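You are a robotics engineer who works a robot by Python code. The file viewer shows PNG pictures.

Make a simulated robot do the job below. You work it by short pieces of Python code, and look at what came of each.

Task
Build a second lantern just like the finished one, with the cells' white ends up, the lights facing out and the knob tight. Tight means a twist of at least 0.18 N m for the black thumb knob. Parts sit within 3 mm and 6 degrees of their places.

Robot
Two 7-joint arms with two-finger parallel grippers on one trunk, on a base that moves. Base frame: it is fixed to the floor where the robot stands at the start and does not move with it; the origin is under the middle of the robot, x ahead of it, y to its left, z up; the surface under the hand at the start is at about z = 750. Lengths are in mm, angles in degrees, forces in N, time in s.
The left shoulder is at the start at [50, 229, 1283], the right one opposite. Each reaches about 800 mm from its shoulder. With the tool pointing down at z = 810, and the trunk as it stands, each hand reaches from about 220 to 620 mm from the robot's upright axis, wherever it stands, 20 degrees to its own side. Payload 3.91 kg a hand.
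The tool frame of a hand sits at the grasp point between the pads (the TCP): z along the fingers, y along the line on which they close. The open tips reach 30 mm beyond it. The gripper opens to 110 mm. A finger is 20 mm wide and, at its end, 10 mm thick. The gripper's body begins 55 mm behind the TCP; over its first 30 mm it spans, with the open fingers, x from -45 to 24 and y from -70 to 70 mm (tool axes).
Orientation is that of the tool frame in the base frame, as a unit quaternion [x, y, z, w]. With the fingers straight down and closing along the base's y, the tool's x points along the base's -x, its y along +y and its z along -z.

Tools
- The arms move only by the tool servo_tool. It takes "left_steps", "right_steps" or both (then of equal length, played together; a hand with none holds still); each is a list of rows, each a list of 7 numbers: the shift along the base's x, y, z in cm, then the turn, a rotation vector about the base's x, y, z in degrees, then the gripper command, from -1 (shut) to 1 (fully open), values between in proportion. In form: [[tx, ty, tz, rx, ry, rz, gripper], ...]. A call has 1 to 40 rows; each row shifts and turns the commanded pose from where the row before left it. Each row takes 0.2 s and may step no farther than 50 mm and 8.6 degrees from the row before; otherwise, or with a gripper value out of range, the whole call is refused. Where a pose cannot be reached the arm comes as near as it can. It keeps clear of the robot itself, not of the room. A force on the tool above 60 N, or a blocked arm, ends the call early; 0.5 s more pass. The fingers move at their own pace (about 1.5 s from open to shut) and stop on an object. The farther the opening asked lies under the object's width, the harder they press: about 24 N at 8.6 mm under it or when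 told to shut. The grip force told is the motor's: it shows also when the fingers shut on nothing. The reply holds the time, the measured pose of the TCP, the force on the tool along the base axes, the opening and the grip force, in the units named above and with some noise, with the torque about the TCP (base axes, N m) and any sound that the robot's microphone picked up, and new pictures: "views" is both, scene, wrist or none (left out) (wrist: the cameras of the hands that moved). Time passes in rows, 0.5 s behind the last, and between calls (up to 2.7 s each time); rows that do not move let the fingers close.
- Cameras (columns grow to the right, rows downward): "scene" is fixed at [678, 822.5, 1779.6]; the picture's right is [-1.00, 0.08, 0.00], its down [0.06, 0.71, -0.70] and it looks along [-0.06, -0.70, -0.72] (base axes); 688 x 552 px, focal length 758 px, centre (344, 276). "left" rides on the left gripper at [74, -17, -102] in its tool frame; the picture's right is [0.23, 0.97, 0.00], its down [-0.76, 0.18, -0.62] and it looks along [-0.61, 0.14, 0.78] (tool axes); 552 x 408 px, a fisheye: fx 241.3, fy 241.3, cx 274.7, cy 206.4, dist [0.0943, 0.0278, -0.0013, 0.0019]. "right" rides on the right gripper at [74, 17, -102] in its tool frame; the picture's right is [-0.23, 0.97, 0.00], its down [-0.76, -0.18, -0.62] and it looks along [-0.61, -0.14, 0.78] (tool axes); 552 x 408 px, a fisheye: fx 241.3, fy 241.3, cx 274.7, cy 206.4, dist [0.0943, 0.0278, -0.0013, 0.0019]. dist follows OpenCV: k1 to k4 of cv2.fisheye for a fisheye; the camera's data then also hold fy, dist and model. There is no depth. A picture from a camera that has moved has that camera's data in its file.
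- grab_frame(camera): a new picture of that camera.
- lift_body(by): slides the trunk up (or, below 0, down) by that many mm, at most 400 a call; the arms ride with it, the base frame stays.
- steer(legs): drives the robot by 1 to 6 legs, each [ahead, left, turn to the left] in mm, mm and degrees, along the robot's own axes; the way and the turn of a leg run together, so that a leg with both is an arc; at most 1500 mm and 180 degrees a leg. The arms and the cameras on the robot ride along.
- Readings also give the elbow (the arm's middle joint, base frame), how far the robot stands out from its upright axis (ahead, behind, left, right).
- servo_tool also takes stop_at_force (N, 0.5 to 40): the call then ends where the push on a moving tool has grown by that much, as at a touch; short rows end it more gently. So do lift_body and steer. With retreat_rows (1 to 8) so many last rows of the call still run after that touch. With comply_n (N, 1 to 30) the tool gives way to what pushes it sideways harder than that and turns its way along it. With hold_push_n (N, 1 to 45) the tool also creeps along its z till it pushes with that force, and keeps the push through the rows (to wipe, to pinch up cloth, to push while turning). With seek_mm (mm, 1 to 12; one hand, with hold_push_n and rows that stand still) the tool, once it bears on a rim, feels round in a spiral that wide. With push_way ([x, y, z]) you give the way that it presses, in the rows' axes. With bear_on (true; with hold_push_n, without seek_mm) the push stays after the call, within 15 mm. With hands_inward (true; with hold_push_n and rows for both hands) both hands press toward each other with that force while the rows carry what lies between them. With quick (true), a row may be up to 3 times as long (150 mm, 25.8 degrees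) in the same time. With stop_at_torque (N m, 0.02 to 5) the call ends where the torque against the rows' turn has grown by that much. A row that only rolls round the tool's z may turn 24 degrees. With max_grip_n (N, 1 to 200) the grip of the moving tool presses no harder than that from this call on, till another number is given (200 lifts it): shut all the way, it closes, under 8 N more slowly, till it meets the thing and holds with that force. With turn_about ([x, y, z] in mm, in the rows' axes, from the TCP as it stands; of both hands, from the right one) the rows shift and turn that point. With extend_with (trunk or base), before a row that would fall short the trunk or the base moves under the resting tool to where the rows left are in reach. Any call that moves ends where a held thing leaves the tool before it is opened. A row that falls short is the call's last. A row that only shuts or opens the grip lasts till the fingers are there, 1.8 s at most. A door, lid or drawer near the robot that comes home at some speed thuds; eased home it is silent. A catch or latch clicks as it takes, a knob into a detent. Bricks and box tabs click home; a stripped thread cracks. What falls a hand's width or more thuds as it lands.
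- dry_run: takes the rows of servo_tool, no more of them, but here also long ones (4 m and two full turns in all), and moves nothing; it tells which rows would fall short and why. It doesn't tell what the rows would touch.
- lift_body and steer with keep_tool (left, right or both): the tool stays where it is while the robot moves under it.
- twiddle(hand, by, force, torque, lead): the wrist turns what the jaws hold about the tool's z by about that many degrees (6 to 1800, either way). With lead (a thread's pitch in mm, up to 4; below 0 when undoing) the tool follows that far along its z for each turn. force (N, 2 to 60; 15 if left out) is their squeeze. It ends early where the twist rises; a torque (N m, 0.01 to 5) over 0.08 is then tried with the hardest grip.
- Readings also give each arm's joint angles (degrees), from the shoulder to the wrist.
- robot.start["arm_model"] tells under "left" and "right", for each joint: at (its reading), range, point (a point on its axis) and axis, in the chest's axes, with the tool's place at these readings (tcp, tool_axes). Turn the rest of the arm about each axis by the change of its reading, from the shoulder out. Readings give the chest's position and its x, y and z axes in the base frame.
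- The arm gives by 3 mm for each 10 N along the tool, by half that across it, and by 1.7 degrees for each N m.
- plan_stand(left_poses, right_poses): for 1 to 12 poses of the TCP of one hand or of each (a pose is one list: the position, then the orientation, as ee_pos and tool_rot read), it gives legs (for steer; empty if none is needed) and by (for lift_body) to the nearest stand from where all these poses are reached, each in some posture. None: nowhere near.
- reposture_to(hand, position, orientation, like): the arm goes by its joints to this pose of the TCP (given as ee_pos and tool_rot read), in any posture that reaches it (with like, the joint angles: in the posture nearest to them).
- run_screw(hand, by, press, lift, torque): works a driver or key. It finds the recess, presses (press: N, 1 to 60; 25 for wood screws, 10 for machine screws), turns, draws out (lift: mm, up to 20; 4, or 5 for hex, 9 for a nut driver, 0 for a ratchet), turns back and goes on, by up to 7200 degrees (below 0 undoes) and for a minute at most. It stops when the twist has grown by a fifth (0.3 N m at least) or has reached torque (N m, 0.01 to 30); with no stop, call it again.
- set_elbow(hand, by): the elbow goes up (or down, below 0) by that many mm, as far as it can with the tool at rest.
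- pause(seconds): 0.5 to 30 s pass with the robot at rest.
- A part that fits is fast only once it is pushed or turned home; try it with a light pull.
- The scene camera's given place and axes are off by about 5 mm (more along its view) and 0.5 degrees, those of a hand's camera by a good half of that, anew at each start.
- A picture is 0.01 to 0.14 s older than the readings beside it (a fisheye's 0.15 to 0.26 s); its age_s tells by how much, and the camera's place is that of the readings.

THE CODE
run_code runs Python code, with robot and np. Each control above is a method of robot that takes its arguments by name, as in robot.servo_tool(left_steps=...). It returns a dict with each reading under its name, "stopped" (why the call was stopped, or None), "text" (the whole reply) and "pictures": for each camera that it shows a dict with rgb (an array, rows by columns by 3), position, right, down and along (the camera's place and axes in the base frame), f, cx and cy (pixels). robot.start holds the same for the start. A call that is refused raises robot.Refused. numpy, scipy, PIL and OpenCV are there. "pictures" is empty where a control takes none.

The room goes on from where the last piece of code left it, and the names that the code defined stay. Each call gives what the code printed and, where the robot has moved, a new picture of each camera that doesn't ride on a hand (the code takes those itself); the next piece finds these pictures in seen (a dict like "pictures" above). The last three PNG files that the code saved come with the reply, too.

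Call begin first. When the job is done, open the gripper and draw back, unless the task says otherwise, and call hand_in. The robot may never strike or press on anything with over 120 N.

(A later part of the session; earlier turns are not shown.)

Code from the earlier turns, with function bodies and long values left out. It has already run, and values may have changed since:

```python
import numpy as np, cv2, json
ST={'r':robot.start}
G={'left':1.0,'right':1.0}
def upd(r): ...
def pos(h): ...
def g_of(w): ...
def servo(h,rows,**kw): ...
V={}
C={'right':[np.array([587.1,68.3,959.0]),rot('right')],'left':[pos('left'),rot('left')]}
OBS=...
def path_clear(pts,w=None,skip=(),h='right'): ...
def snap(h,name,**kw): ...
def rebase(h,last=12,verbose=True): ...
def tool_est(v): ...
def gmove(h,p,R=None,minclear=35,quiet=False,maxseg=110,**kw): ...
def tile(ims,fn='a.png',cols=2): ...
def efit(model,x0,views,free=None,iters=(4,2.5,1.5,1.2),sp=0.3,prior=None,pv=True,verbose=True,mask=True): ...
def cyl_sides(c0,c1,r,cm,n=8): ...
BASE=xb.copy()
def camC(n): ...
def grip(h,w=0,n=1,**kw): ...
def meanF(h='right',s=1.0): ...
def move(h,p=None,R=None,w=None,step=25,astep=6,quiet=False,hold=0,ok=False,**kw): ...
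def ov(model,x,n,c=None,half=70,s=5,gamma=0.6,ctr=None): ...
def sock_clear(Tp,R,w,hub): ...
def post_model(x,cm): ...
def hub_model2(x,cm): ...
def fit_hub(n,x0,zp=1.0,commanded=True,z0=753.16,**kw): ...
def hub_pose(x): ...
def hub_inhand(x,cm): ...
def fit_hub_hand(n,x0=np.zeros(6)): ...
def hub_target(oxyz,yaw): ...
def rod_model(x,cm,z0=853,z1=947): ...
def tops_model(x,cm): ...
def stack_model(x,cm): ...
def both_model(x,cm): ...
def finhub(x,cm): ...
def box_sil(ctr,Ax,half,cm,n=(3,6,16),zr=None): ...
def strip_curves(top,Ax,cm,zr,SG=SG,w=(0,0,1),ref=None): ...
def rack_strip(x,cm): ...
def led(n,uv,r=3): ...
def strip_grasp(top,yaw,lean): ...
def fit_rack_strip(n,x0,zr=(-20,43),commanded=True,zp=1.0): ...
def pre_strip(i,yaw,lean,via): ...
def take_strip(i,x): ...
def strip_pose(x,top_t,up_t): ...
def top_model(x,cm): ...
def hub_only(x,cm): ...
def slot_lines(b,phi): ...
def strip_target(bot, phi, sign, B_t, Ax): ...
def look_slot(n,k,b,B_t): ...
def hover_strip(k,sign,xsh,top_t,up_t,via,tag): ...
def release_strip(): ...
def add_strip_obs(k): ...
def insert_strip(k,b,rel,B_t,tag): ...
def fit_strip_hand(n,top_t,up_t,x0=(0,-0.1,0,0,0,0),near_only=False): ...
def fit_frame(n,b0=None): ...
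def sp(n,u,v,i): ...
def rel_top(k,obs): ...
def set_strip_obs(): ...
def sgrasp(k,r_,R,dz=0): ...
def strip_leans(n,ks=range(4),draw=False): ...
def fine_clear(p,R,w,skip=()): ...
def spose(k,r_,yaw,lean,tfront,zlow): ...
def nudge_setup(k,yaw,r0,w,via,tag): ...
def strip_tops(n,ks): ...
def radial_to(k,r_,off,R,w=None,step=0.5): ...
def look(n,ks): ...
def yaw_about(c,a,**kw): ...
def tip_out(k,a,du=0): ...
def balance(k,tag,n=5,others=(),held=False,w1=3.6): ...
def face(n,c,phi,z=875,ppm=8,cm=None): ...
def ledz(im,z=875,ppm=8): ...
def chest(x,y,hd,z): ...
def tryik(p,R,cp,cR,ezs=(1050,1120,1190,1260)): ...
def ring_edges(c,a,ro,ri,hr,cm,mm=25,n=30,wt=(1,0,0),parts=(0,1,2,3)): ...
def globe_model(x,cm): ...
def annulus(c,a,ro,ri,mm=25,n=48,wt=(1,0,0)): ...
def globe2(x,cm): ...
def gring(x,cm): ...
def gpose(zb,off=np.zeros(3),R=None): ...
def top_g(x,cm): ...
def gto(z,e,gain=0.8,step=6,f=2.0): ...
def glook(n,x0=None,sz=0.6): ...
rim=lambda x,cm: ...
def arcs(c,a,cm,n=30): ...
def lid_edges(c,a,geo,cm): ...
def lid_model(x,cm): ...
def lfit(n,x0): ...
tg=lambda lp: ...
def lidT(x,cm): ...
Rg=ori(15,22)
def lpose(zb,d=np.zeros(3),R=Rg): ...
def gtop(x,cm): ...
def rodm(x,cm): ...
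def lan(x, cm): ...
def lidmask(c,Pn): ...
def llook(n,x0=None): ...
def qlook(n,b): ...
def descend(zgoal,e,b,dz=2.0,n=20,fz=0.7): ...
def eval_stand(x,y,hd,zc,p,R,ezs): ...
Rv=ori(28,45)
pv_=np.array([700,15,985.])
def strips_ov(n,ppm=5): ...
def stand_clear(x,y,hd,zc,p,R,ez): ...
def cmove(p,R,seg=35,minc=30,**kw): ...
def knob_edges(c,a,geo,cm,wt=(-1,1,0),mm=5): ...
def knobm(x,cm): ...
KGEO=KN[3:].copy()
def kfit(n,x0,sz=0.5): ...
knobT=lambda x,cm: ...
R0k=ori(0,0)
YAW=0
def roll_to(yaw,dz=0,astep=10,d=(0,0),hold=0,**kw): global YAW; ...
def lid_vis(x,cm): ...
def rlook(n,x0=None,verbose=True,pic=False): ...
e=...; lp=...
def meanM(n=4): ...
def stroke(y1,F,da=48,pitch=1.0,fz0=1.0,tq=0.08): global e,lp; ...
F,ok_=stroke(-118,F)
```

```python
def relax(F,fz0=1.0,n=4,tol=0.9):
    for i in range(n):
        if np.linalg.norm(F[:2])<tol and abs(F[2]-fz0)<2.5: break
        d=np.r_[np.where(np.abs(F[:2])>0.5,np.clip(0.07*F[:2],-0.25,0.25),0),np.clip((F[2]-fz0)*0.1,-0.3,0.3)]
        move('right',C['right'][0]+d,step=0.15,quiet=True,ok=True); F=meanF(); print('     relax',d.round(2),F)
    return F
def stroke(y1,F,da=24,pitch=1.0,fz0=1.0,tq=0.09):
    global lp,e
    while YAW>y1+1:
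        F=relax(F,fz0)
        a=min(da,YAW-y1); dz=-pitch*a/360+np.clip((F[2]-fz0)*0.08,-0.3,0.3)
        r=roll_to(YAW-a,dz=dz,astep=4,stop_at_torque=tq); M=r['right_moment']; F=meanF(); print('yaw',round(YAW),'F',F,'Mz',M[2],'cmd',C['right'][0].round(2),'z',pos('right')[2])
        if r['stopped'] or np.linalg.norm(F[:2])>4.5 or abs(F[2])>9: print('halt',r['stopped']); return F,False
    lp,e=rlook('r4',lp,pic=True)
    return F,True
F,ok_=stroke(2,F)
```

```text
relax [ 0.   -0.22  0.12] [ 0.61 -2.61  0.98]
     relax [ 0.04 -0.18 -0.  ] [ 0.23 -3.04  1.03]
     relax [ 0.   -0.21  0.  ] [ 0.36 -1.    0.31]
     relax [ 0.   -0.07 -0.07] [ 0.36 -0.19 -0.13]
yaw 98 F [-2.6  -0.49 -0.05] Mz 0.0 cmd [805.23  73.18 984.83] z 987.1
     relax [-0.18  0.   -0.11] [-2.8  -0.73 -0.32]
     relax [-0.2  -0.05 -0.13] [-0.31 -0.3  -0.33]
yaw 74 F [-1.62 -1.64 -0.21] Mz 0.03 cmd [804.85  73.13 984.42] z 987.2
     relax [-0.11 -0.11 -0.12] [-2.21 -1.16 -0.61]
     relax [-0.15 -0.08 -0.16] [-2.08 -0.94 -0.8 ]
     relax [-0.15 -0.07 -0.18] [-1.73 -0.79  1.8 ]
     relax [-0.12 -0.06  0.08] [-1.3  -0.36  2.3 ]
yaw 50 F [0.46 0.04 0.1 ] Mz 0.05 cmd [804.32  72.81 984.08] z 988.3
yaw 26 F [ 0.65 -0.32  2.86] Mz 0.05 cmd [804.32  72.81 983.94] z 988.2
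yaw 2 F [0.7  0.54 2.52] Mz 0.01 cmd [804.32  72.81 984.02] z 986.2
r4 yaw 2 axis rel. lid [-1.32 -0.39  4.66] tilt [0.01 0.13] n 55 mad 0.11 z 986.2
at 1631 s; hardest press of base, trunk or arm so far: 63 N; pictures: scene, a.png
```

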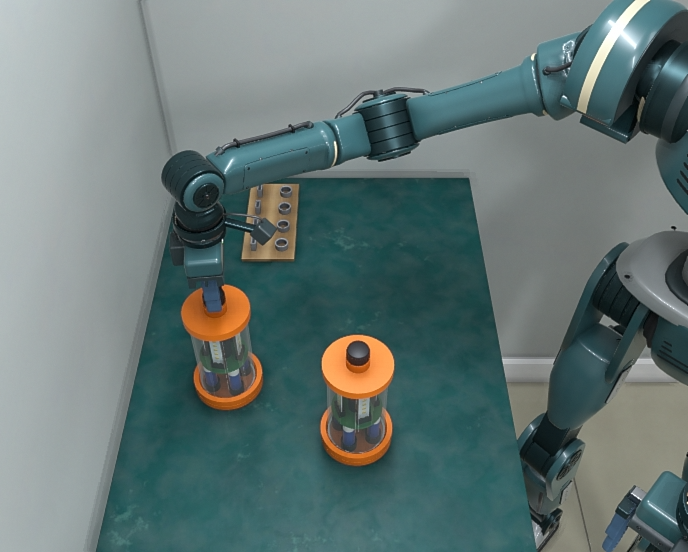

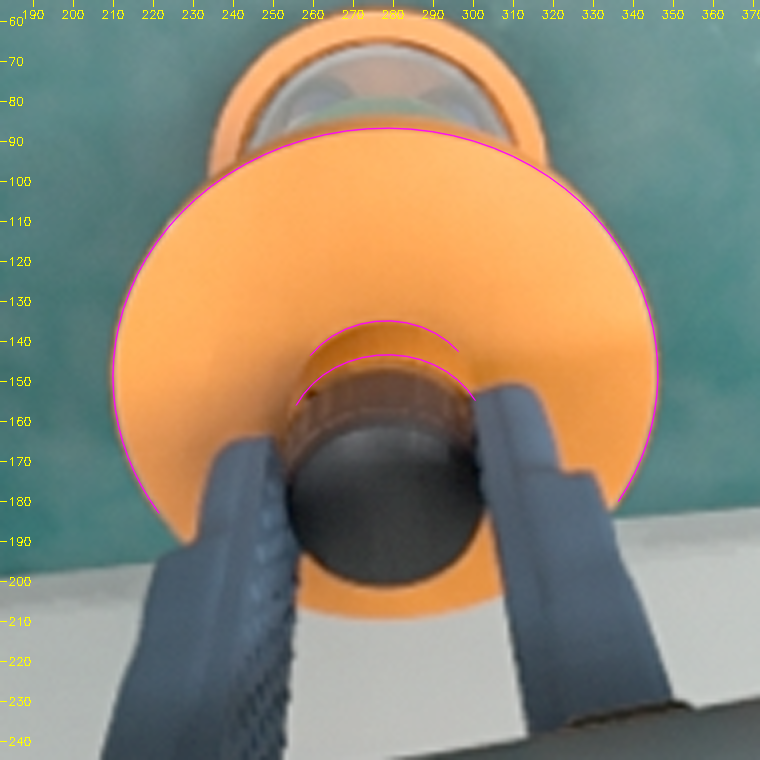

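```python
F,ok_=stroke(-118,F,da=20)
F=relax(F,0)
z0=C['right'][0][2]
for i in range(4):
    move('right',C['right'][0]+[0,0,0.3],step=0.15,quiet=True,ok=True); F=meanF(); print('pull',F,pos('right')[2])
    if F[2]<-2.5: break
for i in range(5):
    if F[2]>-0.8: break
    move('right',C['right'][0]-[0,0,0.25],step=0.15,quiet=True,ok=True); F=meanF(); print('back',F)
lp,e=rlook('r5',lp,pic=True)
```

```text
yaw -18 F [-1.22  2.41  0.51] Mz 0.0 cmd [804.32  72.81 984.09] z 986.3
     relax [-0.09  0.17 -0.05] [0.34 2.47 0.54]
     relax [ 0.    0.17 -0.05] [0.31 2.97 0.3 ]
     relax [ 0.    0.21 -0.07] [-2.29  1.19  0.2 ]
     relax [-0.16  0.08 -0.08] [-2.17  1.3   0.19]
yaw -38 F [ 0.4   2.92 -0.38] Mz 0.04 cmd [804.07  73.45 983.72] z 986.2
     relax [ 0.    0.2  -0.14] [ 0.73  2.61 -0.28]
     relax [ 0.05  0.18 -0.13] [ 0.21  0.73 -0.04]
yaw -58 F [ 0.14  2.52 -0.25] Mz 0.03 cmd [804.12  73.83 983.32] z 987.5
right t 1648.5 pos [802.7, 76.2, 987.5] ytr [-58.05   0.06  -0.1 ] F [0.4, 2.5, -0.5] M [0.03, 0.01, -0.01] w 30.4 gf 18.0 elb [537.7, -51.8, 1123.9] q [40.0, 46.5, -10.5, 62.5, 43.0, -103.3, 86.4] stop None
   err [-1.42  2.19  4.31] [-0.33 -0.17 -0.14]
     relax [ 0.    0.18 -0.12] [ 0.31  2.64 -0.02]
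right t 1650.2 pos [802.7, 76.2, 987.5] ytr [-58.05   0.06  -0.1 ] F [0.5, 2.4, -0.1] M [0.08, 0.02, 0.0] w 30.4 gf 18.5 elb [537.7, -51.8, 1123.9] q [40.0, 46.5, -10.5, 62.5, 43.0, -103.3, 86.4] stop None
   err [-1.42  2.    4.41] [-0.33 -0.17 -0.14]
     relax [ 0.    0.18 -0.1 ] [ 0.3   2.83 -0.16]
right t 1651.9 pos [802.7, 76.2, 987.5] ytr [-58.05   0.06  -0.1 ] F [0.3, 2.4, 0.0] M [0.02, -0.02, 0.03] w 30.4 gf 18.4 elb [537.7, -51.8, 1123.9] q [40.0, 46.5, -10.5, 62.5, 43.0, -103.3, 86.4] stop None
   err [-1.42  1.81  4.52] [-0.33 -0.17 -0.14]
     relax [ 0.    0.2  -0.12] [-0.02  2.5  -0.18]
right t 1653.6 pos [802.7, 76.2, 987.5] ytr [-58.05   0.06  -0.1 ] F [0.1, 1.5, 2.2] M [0.05, 0.06, 0.01] w 30.4 gf 18.4 elb [537.7, -51.8, 1123.9] q [40.1, 46.5, -10.5, 62.3, 42.9, -103.3, 86.4] stop None
   err [-1.42  1.63  4.64] [-0.33 -0.17 -0.14]
     relax [ 0.    0.18 -0.12] [0.65 0.48 2.06]
yaw -78 F [0.81 0.12 2.81] Mz 0.02 cmd [804.12  74.57 982.89] z 987.4
yaw -98 F [1.91 0.36 2.79] Mz 0.03 cmd [804.12  74.57 982.98] z 987.4
right t 1659.9 pos [803.2, 76.3, 987.4] ytr [-98.03   0.1   -0.24] F [1.4, 0.3, 1.9] M [0.02, 0.02, 0.0] w 30.4 gf 19.1 elb [534.9, -41.2, 1115.6] q [39.6, 43.5, -5.0, 62.2, 37.3, -105.2, 123.7] stop None
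   err [-1.06  1.73  4.25] [-0.38  0.22 -0.12]
     relax [0.13 0.   0.18] [1.8  0.05 2.87]
right t 1661.6 pos [803.2, 76.3, 987.4] ytr [-98.03   0.1   -0.24] F [2.3, 0.4, 2.7] M [0.01, 0.04, 0.01] w 30.4 gf 18.2 elb [534.9, -41.2, 1115.6] q [39.6, 43.5, -5.0, 62.2, 37.2, -105.2, 123.7] stop None
   err [-1.18  1.73  4.06] [-0.38  0.22 -0.12]
     relax [0.13 0.   0.19] [ 1.93 -0.13  3.05]
     relax [0.14 0.   0.2 ] [1.01 2.02 1.03]
     relax [0.07 0.14 0.  ] [1.3  2.29 0.75]
yaw -118 F [0.62 0.26 0.2 ] Mz 0.03 cmd [804.59  74.71 983.47] z 987.0
r4 yaw -118 axis rel. lid [-0.08  0.52  4.27] tilt [ 0.11 -0.04] n 52 mad 0.08 z 987.0
pull [ 0.28 -0.22  0.03] 987.0
pull [ 2.91 -0.09 -1.51] 987.1
pull [ 0.76  0.12 -0.42] 987.0
pull [0.44 0.38 0.  ] 987.0
r5 yaw -118 axis rel. lid [-0.11  0.49  4.22] tilt [ 0.1  -0.04] n 54 mad 0.10 z 987.0
at 1677 s; hardest press of base, trunk or arm so far: 63 N; pictures: scene, a.png
```

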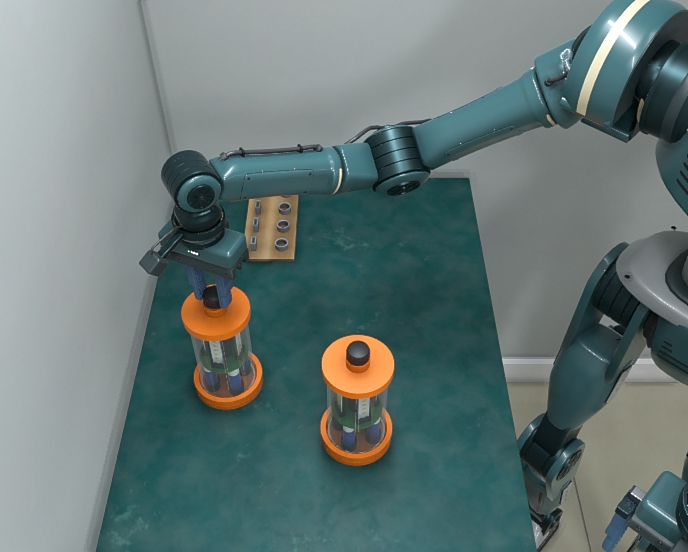

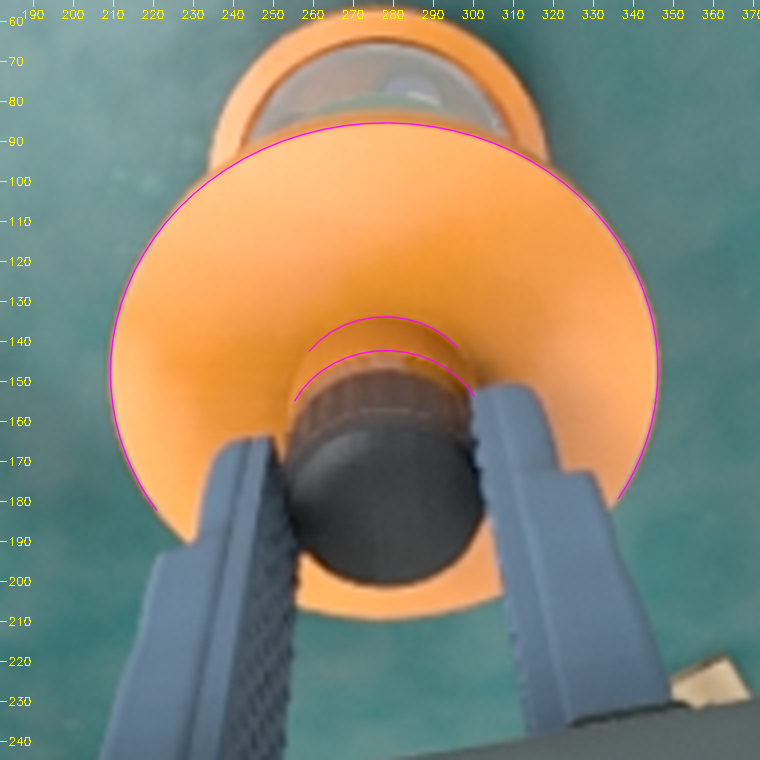

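```python
F=meanF(); print(F)
rebase('right',last=4)
grip('right',44); print(meanF()); OBS['knob2']=(BASE[0],BASE[1],16.5,972)
move('right',C['right'][0]+[0,0,40],step=5,quiet=True)
roll_to(10,astep=15)
pts=[([745,45,1035],Rg),(pv_,Rv)]; print(path_clear(pts))
for p_,R_ in pts: gmove('right',p_,R_,maxseg=45,quiet=True)
snap('right','o1',settle=0.8); tile([strips_ov('o0')[0],strips_ov('o1')[0]],'a.png',2)
```

```text
[ 0.48 -0.1   0.18]
rebase [ 0.21  1.49  2.8  -0.31  0.08 -0.08] sd [0.07 0.   0.35 0.   0.   0.  ] 4
right t 1678.5 pos [804.7, 76.5, 987.6] ytr [-117.99   -0.      0.  ] F [-0.3, 0.5, -0.7] M [0.01, 0.01, 0.0] w 44.7 gf 0.1 elb [531.4, -33.4, 1109.6] q [39.5, 41.3, -1.1, 62.2, 33.1, -106.6, 141.7] stop None
[0.12 0.25 0.  ]
[('knob2', 27.6), ('knob2', 48.6)]
elbow [474.8, -183.5, 1146.3] [-1.1, 63.8, 10.8, 104.3, 53.7, -86.4, 34.1] [('side', 182), ('knob2', 221), ('back', 231)]
fit [804.75  75.18  -0.18] sd [0.38 0.17 0.19] n 121 mad 0.10 D 
fit [804.92  75.37  -0.3 ] sd [0.28 0.13 0.16] n 141 mad 0.12 D
at 1690 s; hardest press of base, trunk or arm so far: 63 N; pictures: scene, a.png
```

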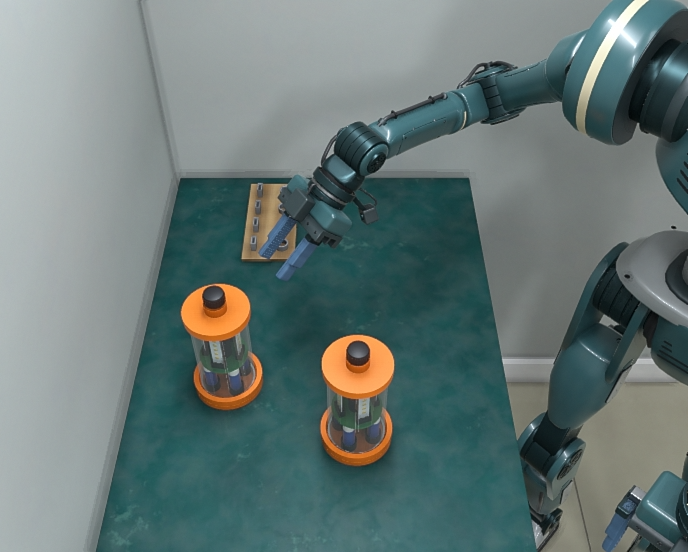

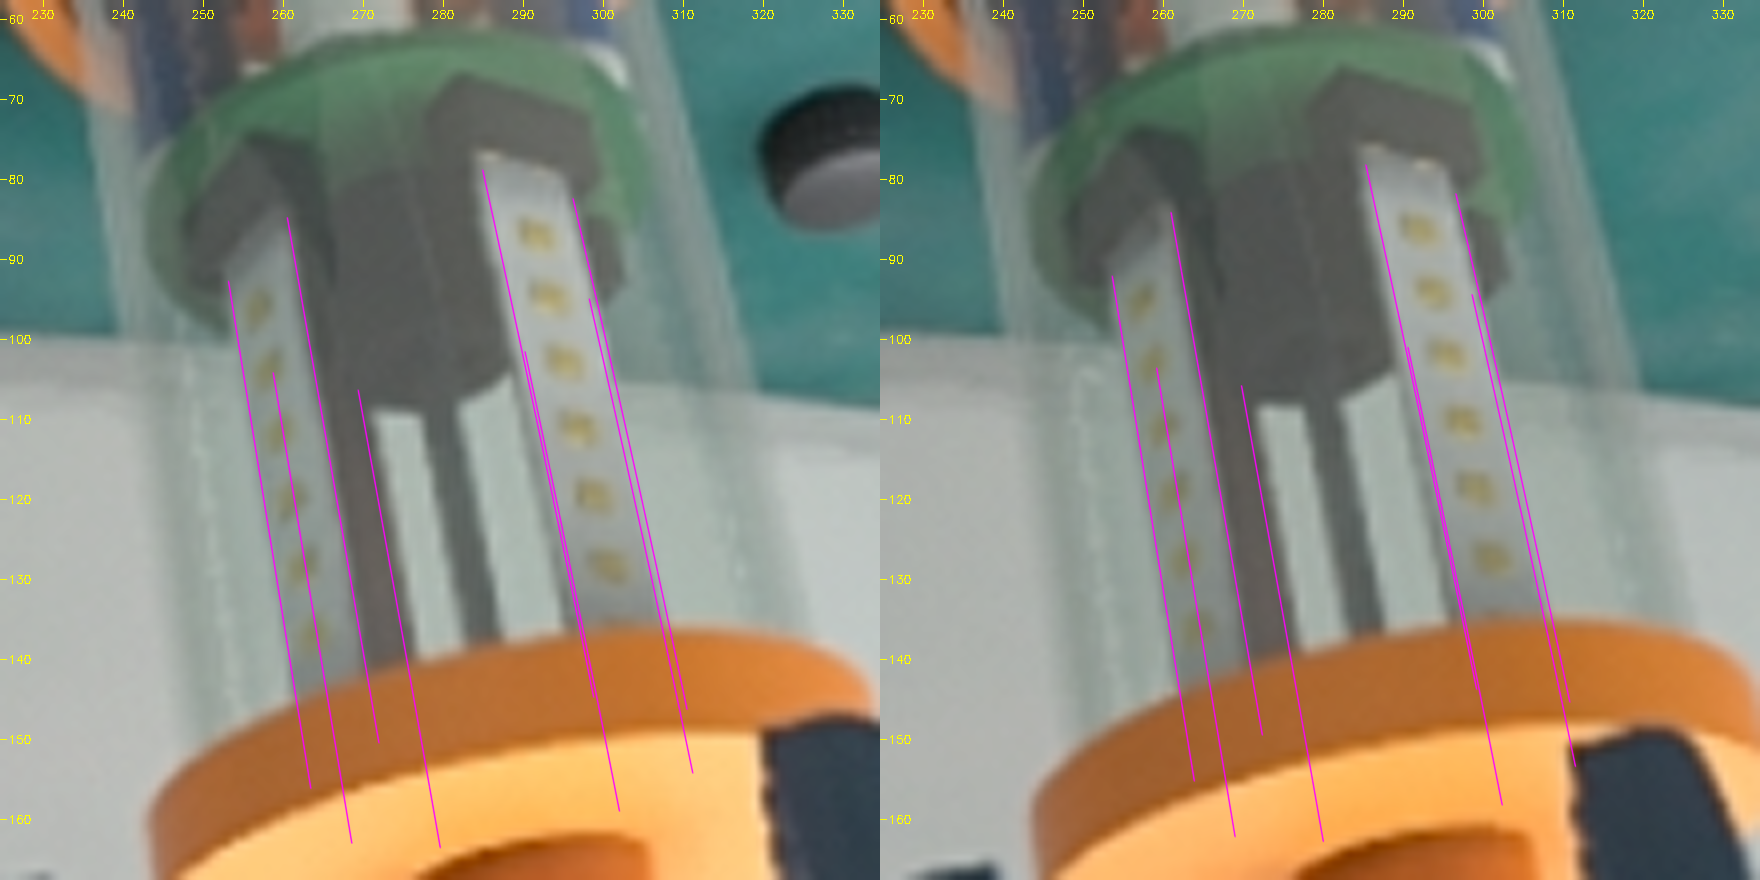

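```python
gmove('right',[745,45,1035],Rg,maxseg=45,quiet=True)
cmove([804.4,75.6,1020],R0k,seg=35,step=12); YAW=0
WOFF=np.array([-0.5,-0.32])
def rlook(n,x0=None,verbose=True,pic=False):
    snap('right',n,settle=0.6); c=camC(n); x0=[*BASE[:2],921.7] if x0 is None else x0
    lp=efit(lid_vis,x0,[c],pv=False,verbose=False,iters=(4,2.5,1.5,1.2)); Ra=tool_est(V[n])[1]
    ax=V[n]['cpos']+Ra.apply([0.67,0,33]); e=ax-lp-[*WOFF,27.6]
    if verbose: print(n,'yaw',round(YAW),'axis rel. rod',e.round(2),'tilt',np.degrees(Ra.apply([0,0,-1])[:2]).round(2),'n',efit.n,'mad %.2f'%efit.mad,'z',pos('right')[2],'cmd',C['right'][0].round(1))
    if pic: tile([ov(lid_vis,lp,n,c=c,half=95,s=4,gamma=0.7,ctr=(277,150))],'a.png',1)
    return lp,e
lp,e=rlook('s0'); move('right',C['right'][0]-np.r_[e[:2],e[2]-22],step=4,quiet=True)
lp,e=rlook('s0',lp); move('right',C['right'][0]-np.r_[0.7*e[:2],e[2]-3.5],step=3,quiet=True,stop_at_force=2)
E=[]
for y in(170,98,26,-46,-118):
    roll_to(y,astep=12); lp,e=rlook('s1',lp,pic=True); E.append(e)
print(np.mean(E,0))
```

```text
[ 771.   60. 1029.] [21.7, 62.0, -7.5, 89.4, 56.5, -94.3, 35.4] 1147.1 [('back', 178), ('knob2', 201)]
[ 795.   72. 1022.] [39.3, 54.3, -16.5, 71.3, 52.8, -102.9, 33.6] 1141.6 [('back', 123), ('knob2', 186)]
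[ 803.   76. 1020.] [44.0, 51.9, -18.6, 64.9, 51.4, -104.3, 32.5] 1149.6 [('back', 107), ('knob2', 181)]
s0 yaw 0 axis rel. rod [-1.31  1.26 37.01] tilt [-0.02  0.07] n 58 mad 0.10 z 1020.5 cmd [ 804.4   75.6 1020. ]
s0 yaw 0 axis rel. rod [ 0.59 -0.57 22.28] tilt [-0.08  0.09] n 56 mad 0.10 z 1005.5 cmd [ 805.7   74.3 1005. ]
s1 yaw 170 axis rel. rod [ 0.49 -0.14  3.93] tilt [-0.1  -0.01] n 47 mad 0.09 z 986.4 cmd [805.3  74.7 986.2]
s1 yaw 98 axis rel. rod [ 0.03 -0.4   3.32] tilt [-0.04  0.12] n 52 mad 0.10 z 986.0 cmd [805.3  74.7 986.2]
s1 yaw 26 axis rel. rod [ 0.53 -0.38  3.48] tilt [-0.06 -0.01] n 48 mad 0.11 z 986.2 cmd [805.3  74.7 986.2]
s1 yaw -46 axis rel. rod [ 0.23 -0.1   3.93] tilt [ 0.   -0.03] n 48 mad 0.08 z 986.6 cmd [805.3  74.7 986.2]
s1 yaw -118 axis rel. rod [-0.14 -0.3   3.01] tilt [0.03 0.09] n 50 mad 0.10 z 983.9 cmd [805.3  74.7 986.2]
[ 0.23 -0.26  3.53]
at 1713 s; hardest press of base, trunk or arm so far: 63 N; pictures: scene, a.png
```

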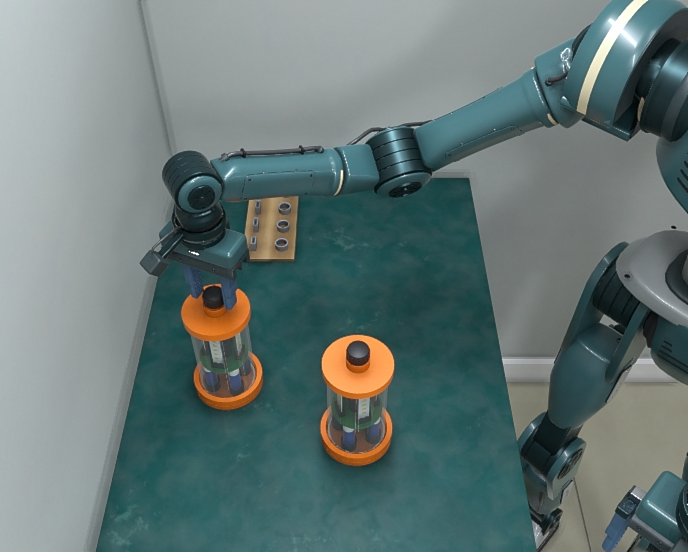

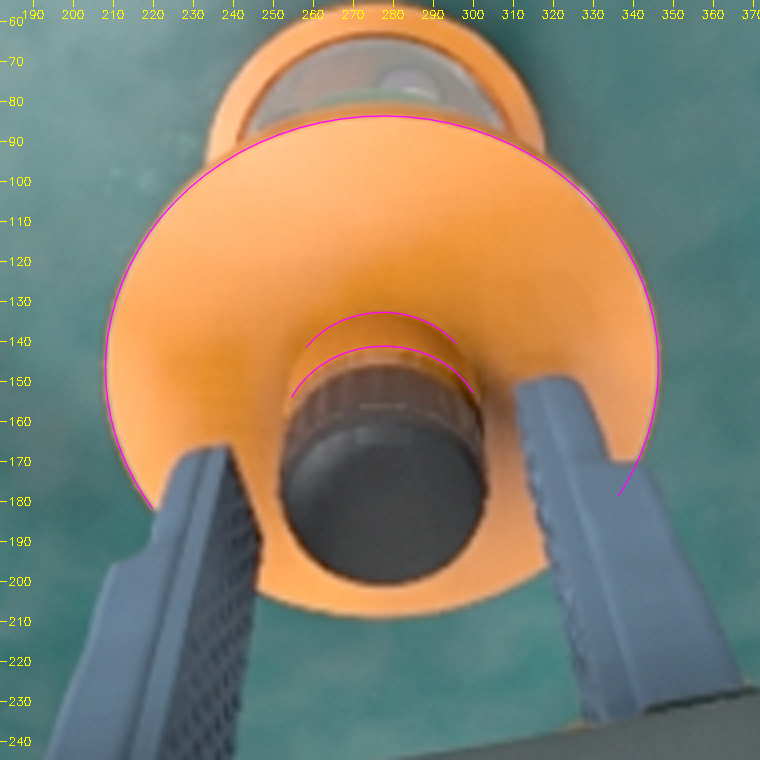

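```python
def knob_on(x,cm):
    rk,h1,rd,h2=KGEO; c=np.asarray(x[:3],float); a=np.array([0,0,1.]); arc=arcs(c,a,cm); wt=(1,0,-0.3)
    return [(arc(0.5,rk,-70,70,n=24),wt,1,10),(arc(h1,rk,-255,-105,n=24),wt,1,10)]+[(s,wt,1,10) for s in cyl_sides(c+a*3,c+a*(h1-2),rk,cm,6)]
def kgap(n,lp,z0=3):
    c=camC(n); x0=lp+[*WOFF,27.6+z0]; o=V[n]; xo=tool_est(o)[1].apply([0.69,0,0])[:2]
    k=efit(knob_on,x0,[c],pv=False,verbose=False,prior=lambda x:(x[:2]-x0[:2]-xo)/0.03,iters=(3,2,1.5)); return k[2]-lp[2]-27.6
def full_stroke(gf=4,y0=170,y1=-118,tq=0.08,ez=3.3):
    global lp,e,TURN
    G['right']=g_of(41); roll_to(y0,astep=16,d=CORR[:2],dz=CORR[2]); lp,e=rlook('t0',lp); print('  gap %.2f'%kgap('t0',lp))
    G['right']=-1; r=servo('right',[[0,0,0,0,0,0,-1]]*3,max_grip_n=gf); F=meanF(); print('  grip w',r['right_grip_width'],'gf',ST['r']['right_grasp_force'],'F',F); Fs=[]; st=None
    while YAW>y1+1:
        a=min(72,YAW-y1); ya=YAW; r=roll_to(YAW-a,dz=-a/360,astep=6,stop_at_torque=tq); TURN+=ya-YAW; F=meanF(); Fs.append(F); print('  yaw',round(YAW),'F',F,'Mz',r['right_moment'][2],ST['r']['right_moment'][2])
        if r['stopped'] or np.linalg.norm(F[:2])>4.5 or abs(F[2])>9: st=r['stopped'] or 'force'; break
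    if not st:
        G['right']=g_of(41); servo('right',[[0,0,0,0,0,0,G['right']]]*2); lp,e=rlook('t1',lp,pic=True); print('  gap %.2f'%kgap('t1',lp),'turned',round(TURN))
    return st,np.mean(Fs,0)
TURN=288; CORR=np.array([-0.23,0.26,0.0]); print('gap',kgap('s1',lp))
st,Fm=full_stroke(); print(st,Fm)
```

```text
gap 3.9257723039470633
t0 yaw 170 axis rel. rod [0.73 0.27 4.24] tilt [ 0.22 -0.01] n 55 mad 0.09 z 987.2 cmd [805.1  75.  986.2]
  gap 3.80
  grip w 31.7 gf 5.1 F [ 0.06  0.14 -0.1 ]
  yaw 98 F [-0.26  0.04 -0.19] Mz 0.04 0.01
  yaw 26 F [-2.73  0.4   0.42] Mz 0.07 0.06
  yaw -46 F [-2.54  1.11 -0.33] Mz 0.04 0.0
  yaw -118 F [-0.55  1.97 -0.12] Mz 0.05 -0.03
t1 yaw -118 axis rel. rod [ 0.14 -0.94  4.24] tilt [0.3  0.14] n 48 mad 0.07 z 987.0 cmd [805.1  75.  985.4]
  gap 2.86 turned 576
None [-1.52  0.88 -0.06]
at 1736 s; hardest press of base, trunk or arm so far: 63 N; pictures: scene, a.png
```

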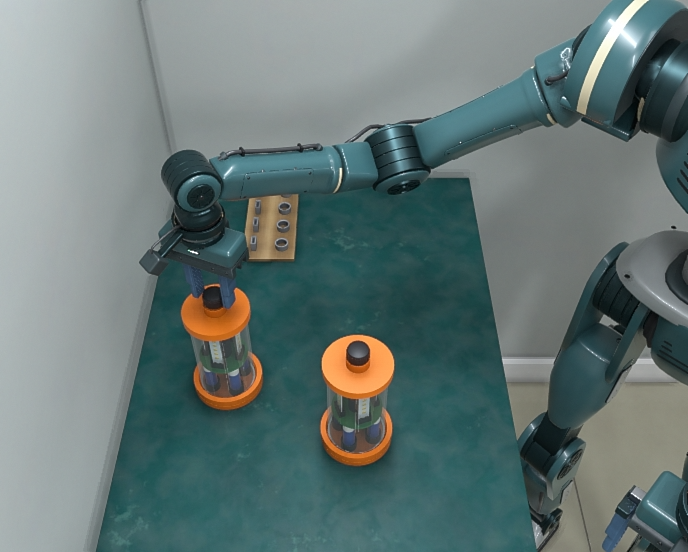

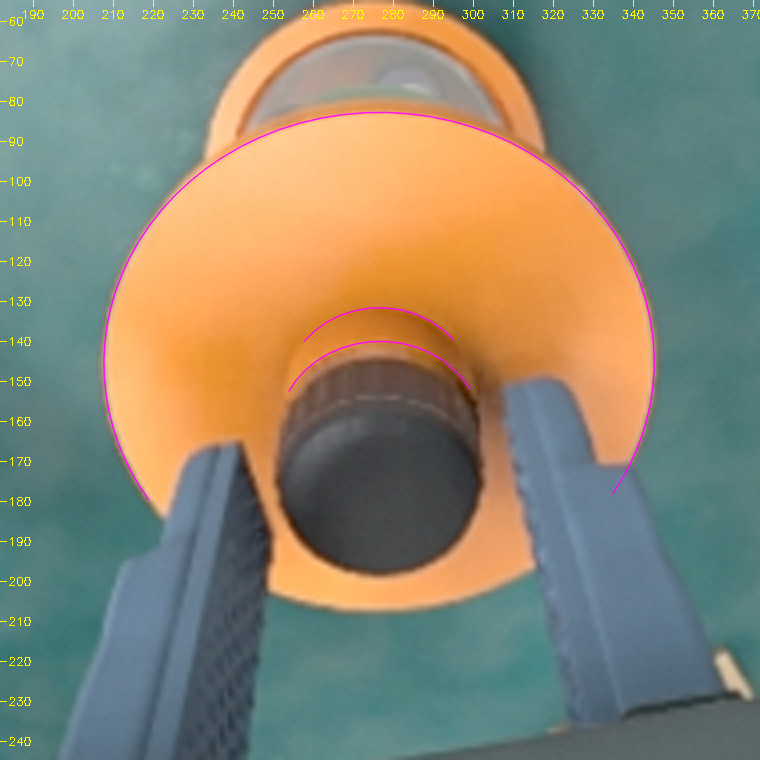

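```python
CORR=np.array([-0.35,0.25,-0.7])
st,Fm=full_stroke(); print(st,Fm)
if not st:
    CORR=np.r_[np.clip(0.15*Fm[:2],-0.3,0.3),0]
    st,Fm=full_stroke(); print(st,Fm)
```

```text
t0 yaw 170 axis rel. rod [ 0.35 -0.47  2.58] tilt [ 0.13 -0.01] n 52 mad 0.10 z 985.8 cmd [804.7  75.2 984.7]
  gap 2.86
  grip w 31.0 gf 5.3 F [ 0.43 -0.01  0.31]
  yaw 98 F [-1.39  0.16 -2.21] Mz -0.04 -0.02
  yaw 26 F [-0.78  2.42 -0.1 ] Mz 0.02 0.01
  yaw -46 F [-0.3   2.39 -0.15] Mz 0.01 -0.02
  yaw -118 F [-0.32  0.38 -0.2 ] Mz 0.02 -0.01
t1 yaw -118 axis rel. rod [0.15 0.04 3.99] tilt [ 0.33 -0.09] n 51 mad 0.09 z 986.3 cmd [804.7  75.2 983.9]
  gap 2.24 turned 864
None [-0.7   1.34 -0.67]
t0 yaw 170 axis rel. rod [0.59 0.08 3.31] tilt [0.06 0.09] n 54 mad 0.09 z 985.8 cmd [804.6  75.4 983.9]
  gap 2.21
  grip w 30.9 gf 5.0 F [-0.02 -0.01 -0.19]
  yaw 98 F [-0.98  0.35 -2.21] Mz -0.06 0.01
  yaw 26 F [-1.25  0.44 -2.41] Mz 0.01 0.0
  yaw -46 F [-0.59  2.25 -0.2 ] Mz 0.04 -0.02
  yaw -118 F [0.41 2.62 0.13] Mz -0.01 0.01
t1 yaw -118 axis rel. rod [-0.27 -0.54  3.43] tilt [0.08 0.13] n 50 mad 0.09 z 984.9 cmd [804.6  75.4 983.1]
  gap 1.22 turned 1152
None [-0.6   1.42 -1.17]
at 1786 s; hardest press of base, trunk or arm so far: 63 N; pictures: scene, a.png
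```

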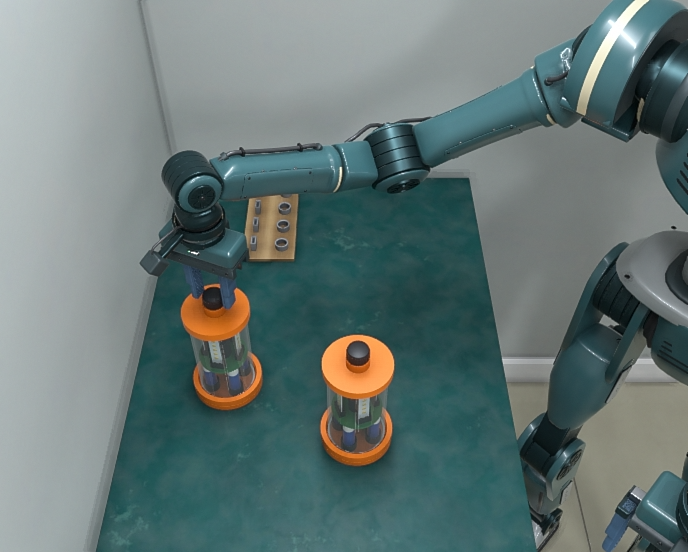

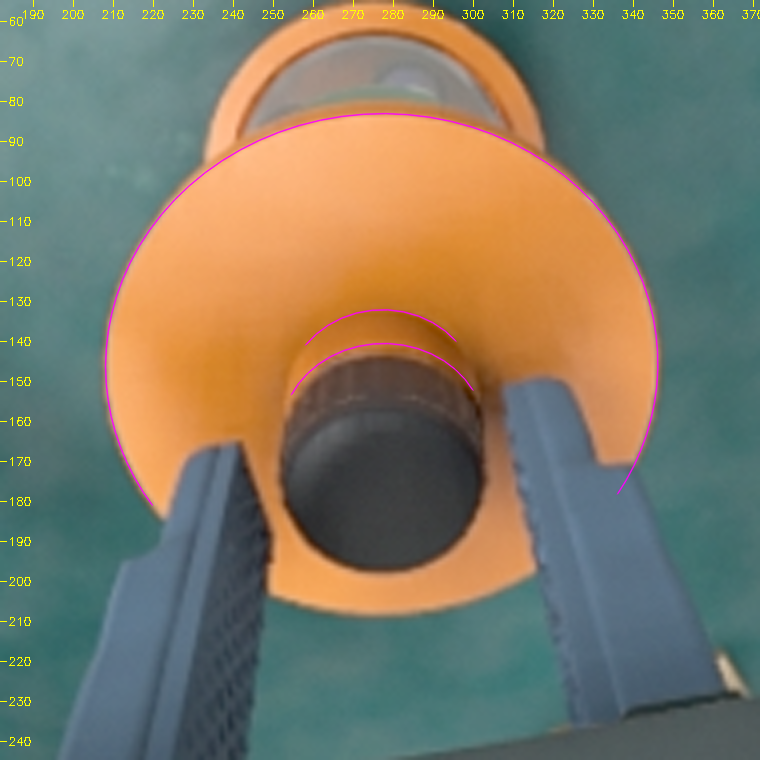

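```python
CORR=np.array([-0.15,0.35,-1.6])
st,Fm=full_stroke(); print(st,Fm)
if not st:
    CORR=np.r_[np.clip(0.15*Fm[:2],-0.3,0.3),-0.5]
    st,Fm=full_stroke(); print(st,Fm)
```

```text
t0 yaw 170 axis rel. rod [-0.01 -0.55  2.18] tilt [0.07 0.08] n 51 mad 0.08 z 985.1 cmd [804.5  75.8 981.5]
  gap 1.32
  grip w 31.8 gf 5.0 F [ 0.34  2.48 -0.4 ]
  yaw 98 F [0.56 2.76 0.  ] Mz 0.04 0.04
  yaw 26 F [-0.83  0.24 -2.6 ] Mz -0.04 0.02
  yaw -46 F [-1.03  0.25 -2.45] Mz 0.05 0.0
right t 1807.3 pos [804.5, 74.5, 983.7] ytr [-89.84   0.08  -0.08] F [-1.3, 0.3, 0.4] M [-0.02, 0.02, -0.06] w 31.9 gf 5.3 elb [535.2, -48.5, 1120.0] q [39.6, 45.0, -7.7, 62.0, 40.0, -103.8, 116.7] stop stopped in row 8 (right hand): the torque grew by the amount asked; the commanded pose is now the measured one
  yaw -90 F [-0.79 -0.03  0.01] Mz -0.06 -0.07
stopped in row 8 (right hand): the torque grew by the amount asked; the commanded pose is now the measured one [-0.52  0.81 -1.26]
at 1808 s; hardest press of base, trunk or arm so far: 63 N; pictures: scene
```

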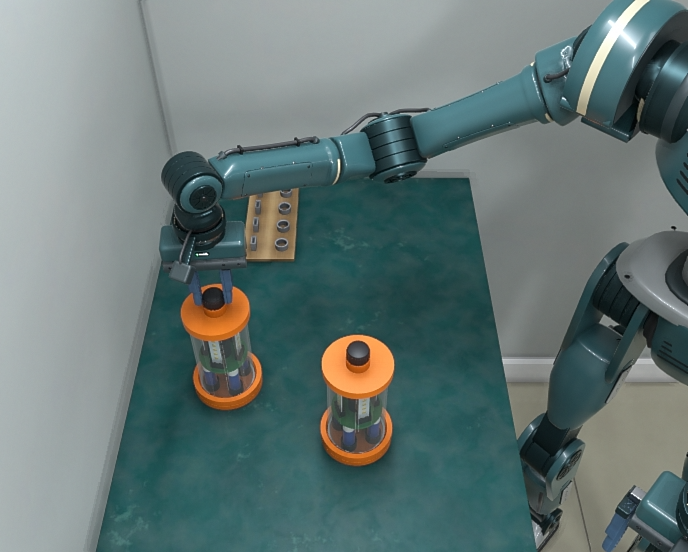

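```python
print('M',meanM(6),'TURN',TURN)
G['right']=g_of(41); servo('right',[[0,0,0,0,0,0,G['right']]]*2); print('M open',meanM(6),meanF())
lp,e=rlook('t2',lp,pic=True); print('gap',kgap('t2',lp,0.5))
```

```text
M [-0.   -0.04 -0.02] TURN 1411.837861382293
M open [ 0.01 -0.01  0.02] [-0.07 -0.02  0.09]
t2 yaw -90 axis rel. rod [ 0.25 -0.43  1.33] tilt [0.03 0.13] n 46 mad 0.08 z 984.1 cmd [804.5  74.5 983.7]
gap 0.6431562832160793
at 1817 s; hardest press of base, trunk or arm so far: 63 N; pictures: scene, a.png
```

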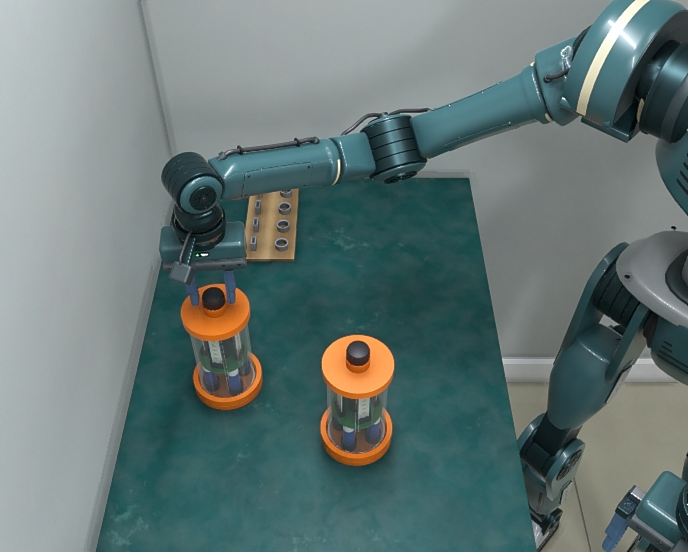

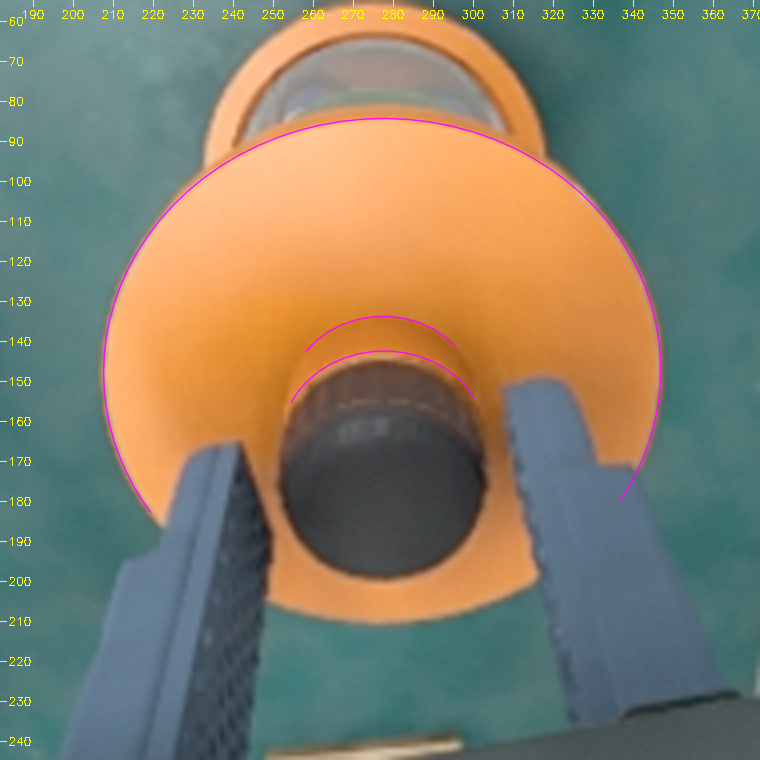

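```python
roll_to(170,astep=16,d=(-0.1,0.5),dz=0); lp,e=rlook('t3',lp); print('gap',kgap('t3',lp,0.5))
def turn_stages(n,da,tq,astep=4,feed=True,nm=3):
    global TURN
    for i in range(n):
        if YAW-da<-125: print('end of travel'); return None
        ya=YAW; r=roll_to(YAW-da,dz=-da/360 if feed else 0,astep=astep,stop_at_torque=tq); TURN+=ya-YAW; m0=r['right_moment'][2]; M=meanM(nm); F=np.array(ST['r']['right_mean force'])
        print('yaw %.1f'%YAW,'turn',round(TURN),'Mz end',m0,'rest',M.round(3),'F',F,'w',ST['r']['right_grip_width'],r['stopped'] or '')
        if r['stopped'] or M[2]>0.07 or np.linalg.norm(F[:2])>4.5 or abs(F[2])>9: return r
G['right']=-1; r=servo('right',[[0,0,0,0,0,0,-1]]*3,max_grip_n=7); print(meanF(),ST['r']['right_grasp_force'])
r=turn_stages(8,36,0.09)
```

```text
t3 yaw 170 axis rel. rod [0.35 0.29 1.  ] tilt [0.2  0.08] n 54 mad 0.09 z 983.5 cmd [804.4  75.  983.7]
gap 0.6165221017332883
[ 0.03  0.2  -0.01] 6.4
right t 1825.2 pos [805.9, 75.6, 983.5] ytr [166.33   0.23   0.03] F [-0.6, -0.2, 0.8] M [-0.04, 0.0, -0.03] w 31.2 gf 6.1 elb [551.5, -84.3, 1170.8] q [48.7, 57.9, -39.3, 61.7, 65.4, -92.2, -130.7] stop stopped in row 3 (right hand): the torque grew by the amount asked; the commanded pose is now the measured one
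yaw 166.3 turn 1416 Mz end -0.03 rest [ 0.03  0.   -0.03] F [-0.33  0.36  0.  ] w 31.2 stopped in row 3 (right hand): the torque grew by the amount asked; the commanded pose is now the measured one
at 1827 s; hardest press of base, trunk or arm so far: 63 N; pictures: scene
```

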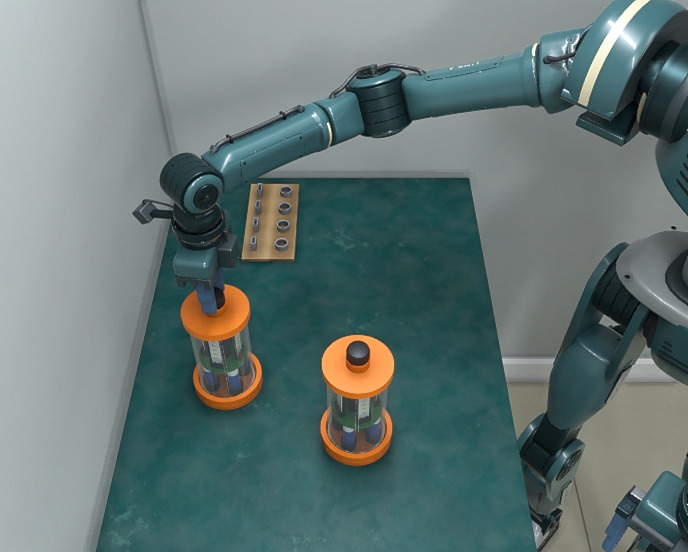

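```python
sc0=robot.grab_frame(camera='scene')['pictures']['scene']['rgb'].copy()
G['right']=-1; r=servo('right',[[0,0,0,0,0,0,-1]]*4,max_grip_n=200); print(meanF(),ST['r']['right_grasp_force'],meanM(4))
def tighten(n,da,goal,tq=0.3):
    global TURN
    for i in range(n):
        ya=YAW; r=roll_to(YAW-da,astep=1.0,stop_at_torque=tq); TURN+=ya-YAW; m0=r['right_moment'][2]; M=meanM(4); F=np.array(ST['r']['right_mean force'])
        print('yaw %.1f'%YAW,'q7',ST['r']['right_joint angles'][6],'Mz end',m0,'rest',M.round(3),'F',F,'w',ST['r']['right_grip_width'],r['stopped'] or '')
        if r['stopped'] or M[2]>goal or np.linalg.norm(F[:2])>4.5 or abs(F[2])>9: return r
r=tighten(6,3,0.24)
sc1=robot.grab_frame(camera='scene')['pictures']['scene']['rgb'].copy()
tile([cv2.resize(s[325:415,185:275],None,fx=8,fy=8,interpolation=cv2.INTER_CUBIC) for s in(sc0,sc1)],'a.png',2)
```

```text
[-0.12  0.22  0.25] 23.4 [-0.01 -0.01 -0.03]
yaw 163.3 q7 -128.1 Mz end 0.12 rest [ 0.   -0.    0.05] F [-0.25 -0.11 -0.15] w 30.1 
yaw 160.3 q7 -125.1 Mz end 0.1 rest [-0.01 -0.01  0.04] F [ 0.25  0.47 -0.16] w 30.1 
yaw 157.3 q7 -122.2 Mz end 0.09 rest [ 0.   -0.01  0.08] F [ 0.6  -0.05  0.01] w 30.1 
yaw 154.3 q7 -119.1 Mz end 0.11 rest [ 0.   -0.01  0.09] F [0.19 0.17 0.32] w 30.1 
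yaw 151.3 q7 -116.2 Mz end 0.13 rest [-0.    0.01  0.07] F [-0.3  -0.17  0.05] w 30.1 
yaw 148.3 q7 -113.3 Mz end 0.16 rest [-0.01  0.    0.08] F [0.05 0.25 0.1 ] w 30.1
at 1848 s; hardest press of base, trunk or arm so far: 63 N; pictures: scene, a.png
```

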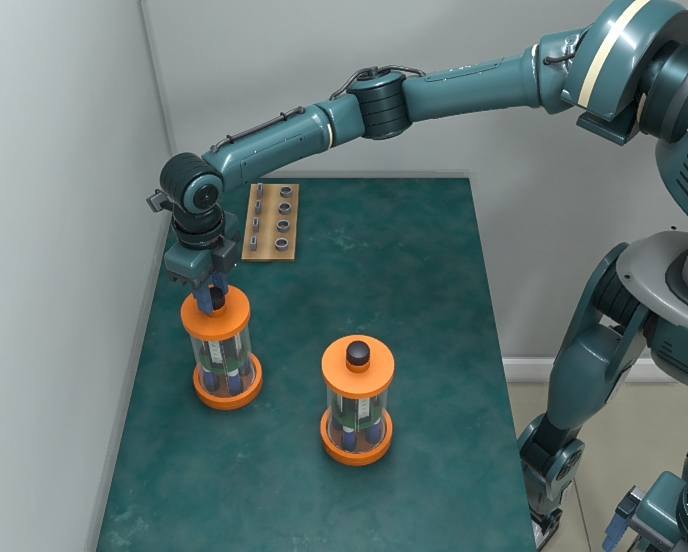

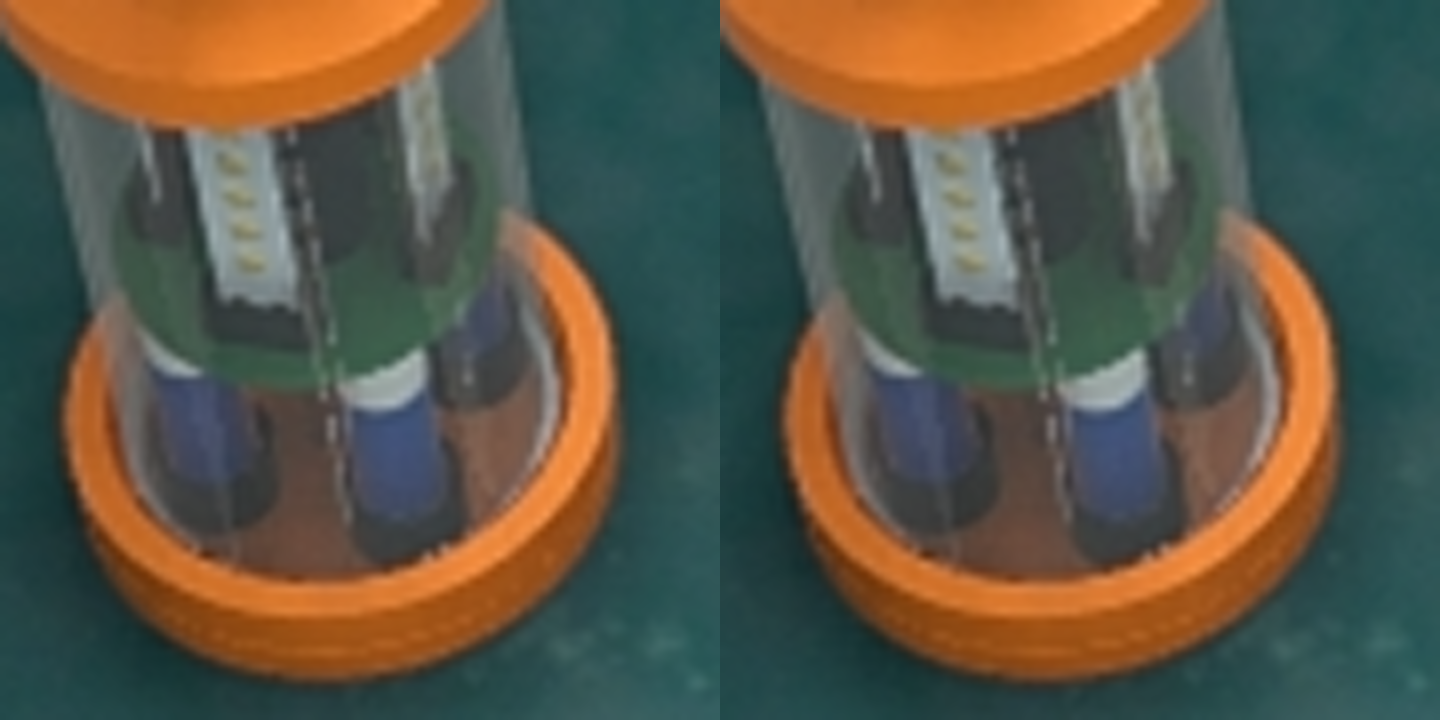

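```python
r=tighten(6,8,0.25,tq=0.19)
sc1=robot.grab_frame(camera='scene')['pictures']['scene']['rgb'].copy()
tile([cv2.resize(s[325:415,185:275],None,fx=8,fy=8,interpolation=cv2.INTER_CUBIC) for s in(sc0,sc1)],'a.png',2)
```

```text
yaw 140.3 q7 -105.6 Mz end 0.19 rest [-0.01 -0.01  0.08] F [0.29 0.23 0.29] w 30.1 
yaw 132.3 q7 -97.6 Mz end 0.16 rest [-0.07  0.03  0.1 ] F [-0.09 -2.61  0.1 ] w 30.1 
yaw 124.3 q7 -90.0 Mz end 0.28 rest [-0.    0.02  0.12] F [0.26 0.23 0.01] w 30.1 
right t 1866.5 pos [805.8, 75.7, 983.3] ytr [119.49   0.14   0.21] F [-0.6, 0.8, -0.1] M [-0.01, -0.01, -0.15] w 30.1 gf 23.0 elb [551.8, -81.4, 1161.2] q [46.6, 56.4, -34.3, 61.6, 62.3, -93.9, -84.7] stop stopped in row 7 (right hand): the torque grew by the amount asked; the commanded pose is now the measured one
yaw 119.5 q7 -85.0 Mz end -0.15 rest [-0.   -0.02 -0.11] F [ 0.2  -0.38 -0.08] w 30.1 stopped in row 7 (right hand): the torque grew by the amount asked; the commanded pose is now the measured one
at 1868 s; hardest press of base, trunk or arm so far: 63 N; pictures: scene, a.png
```

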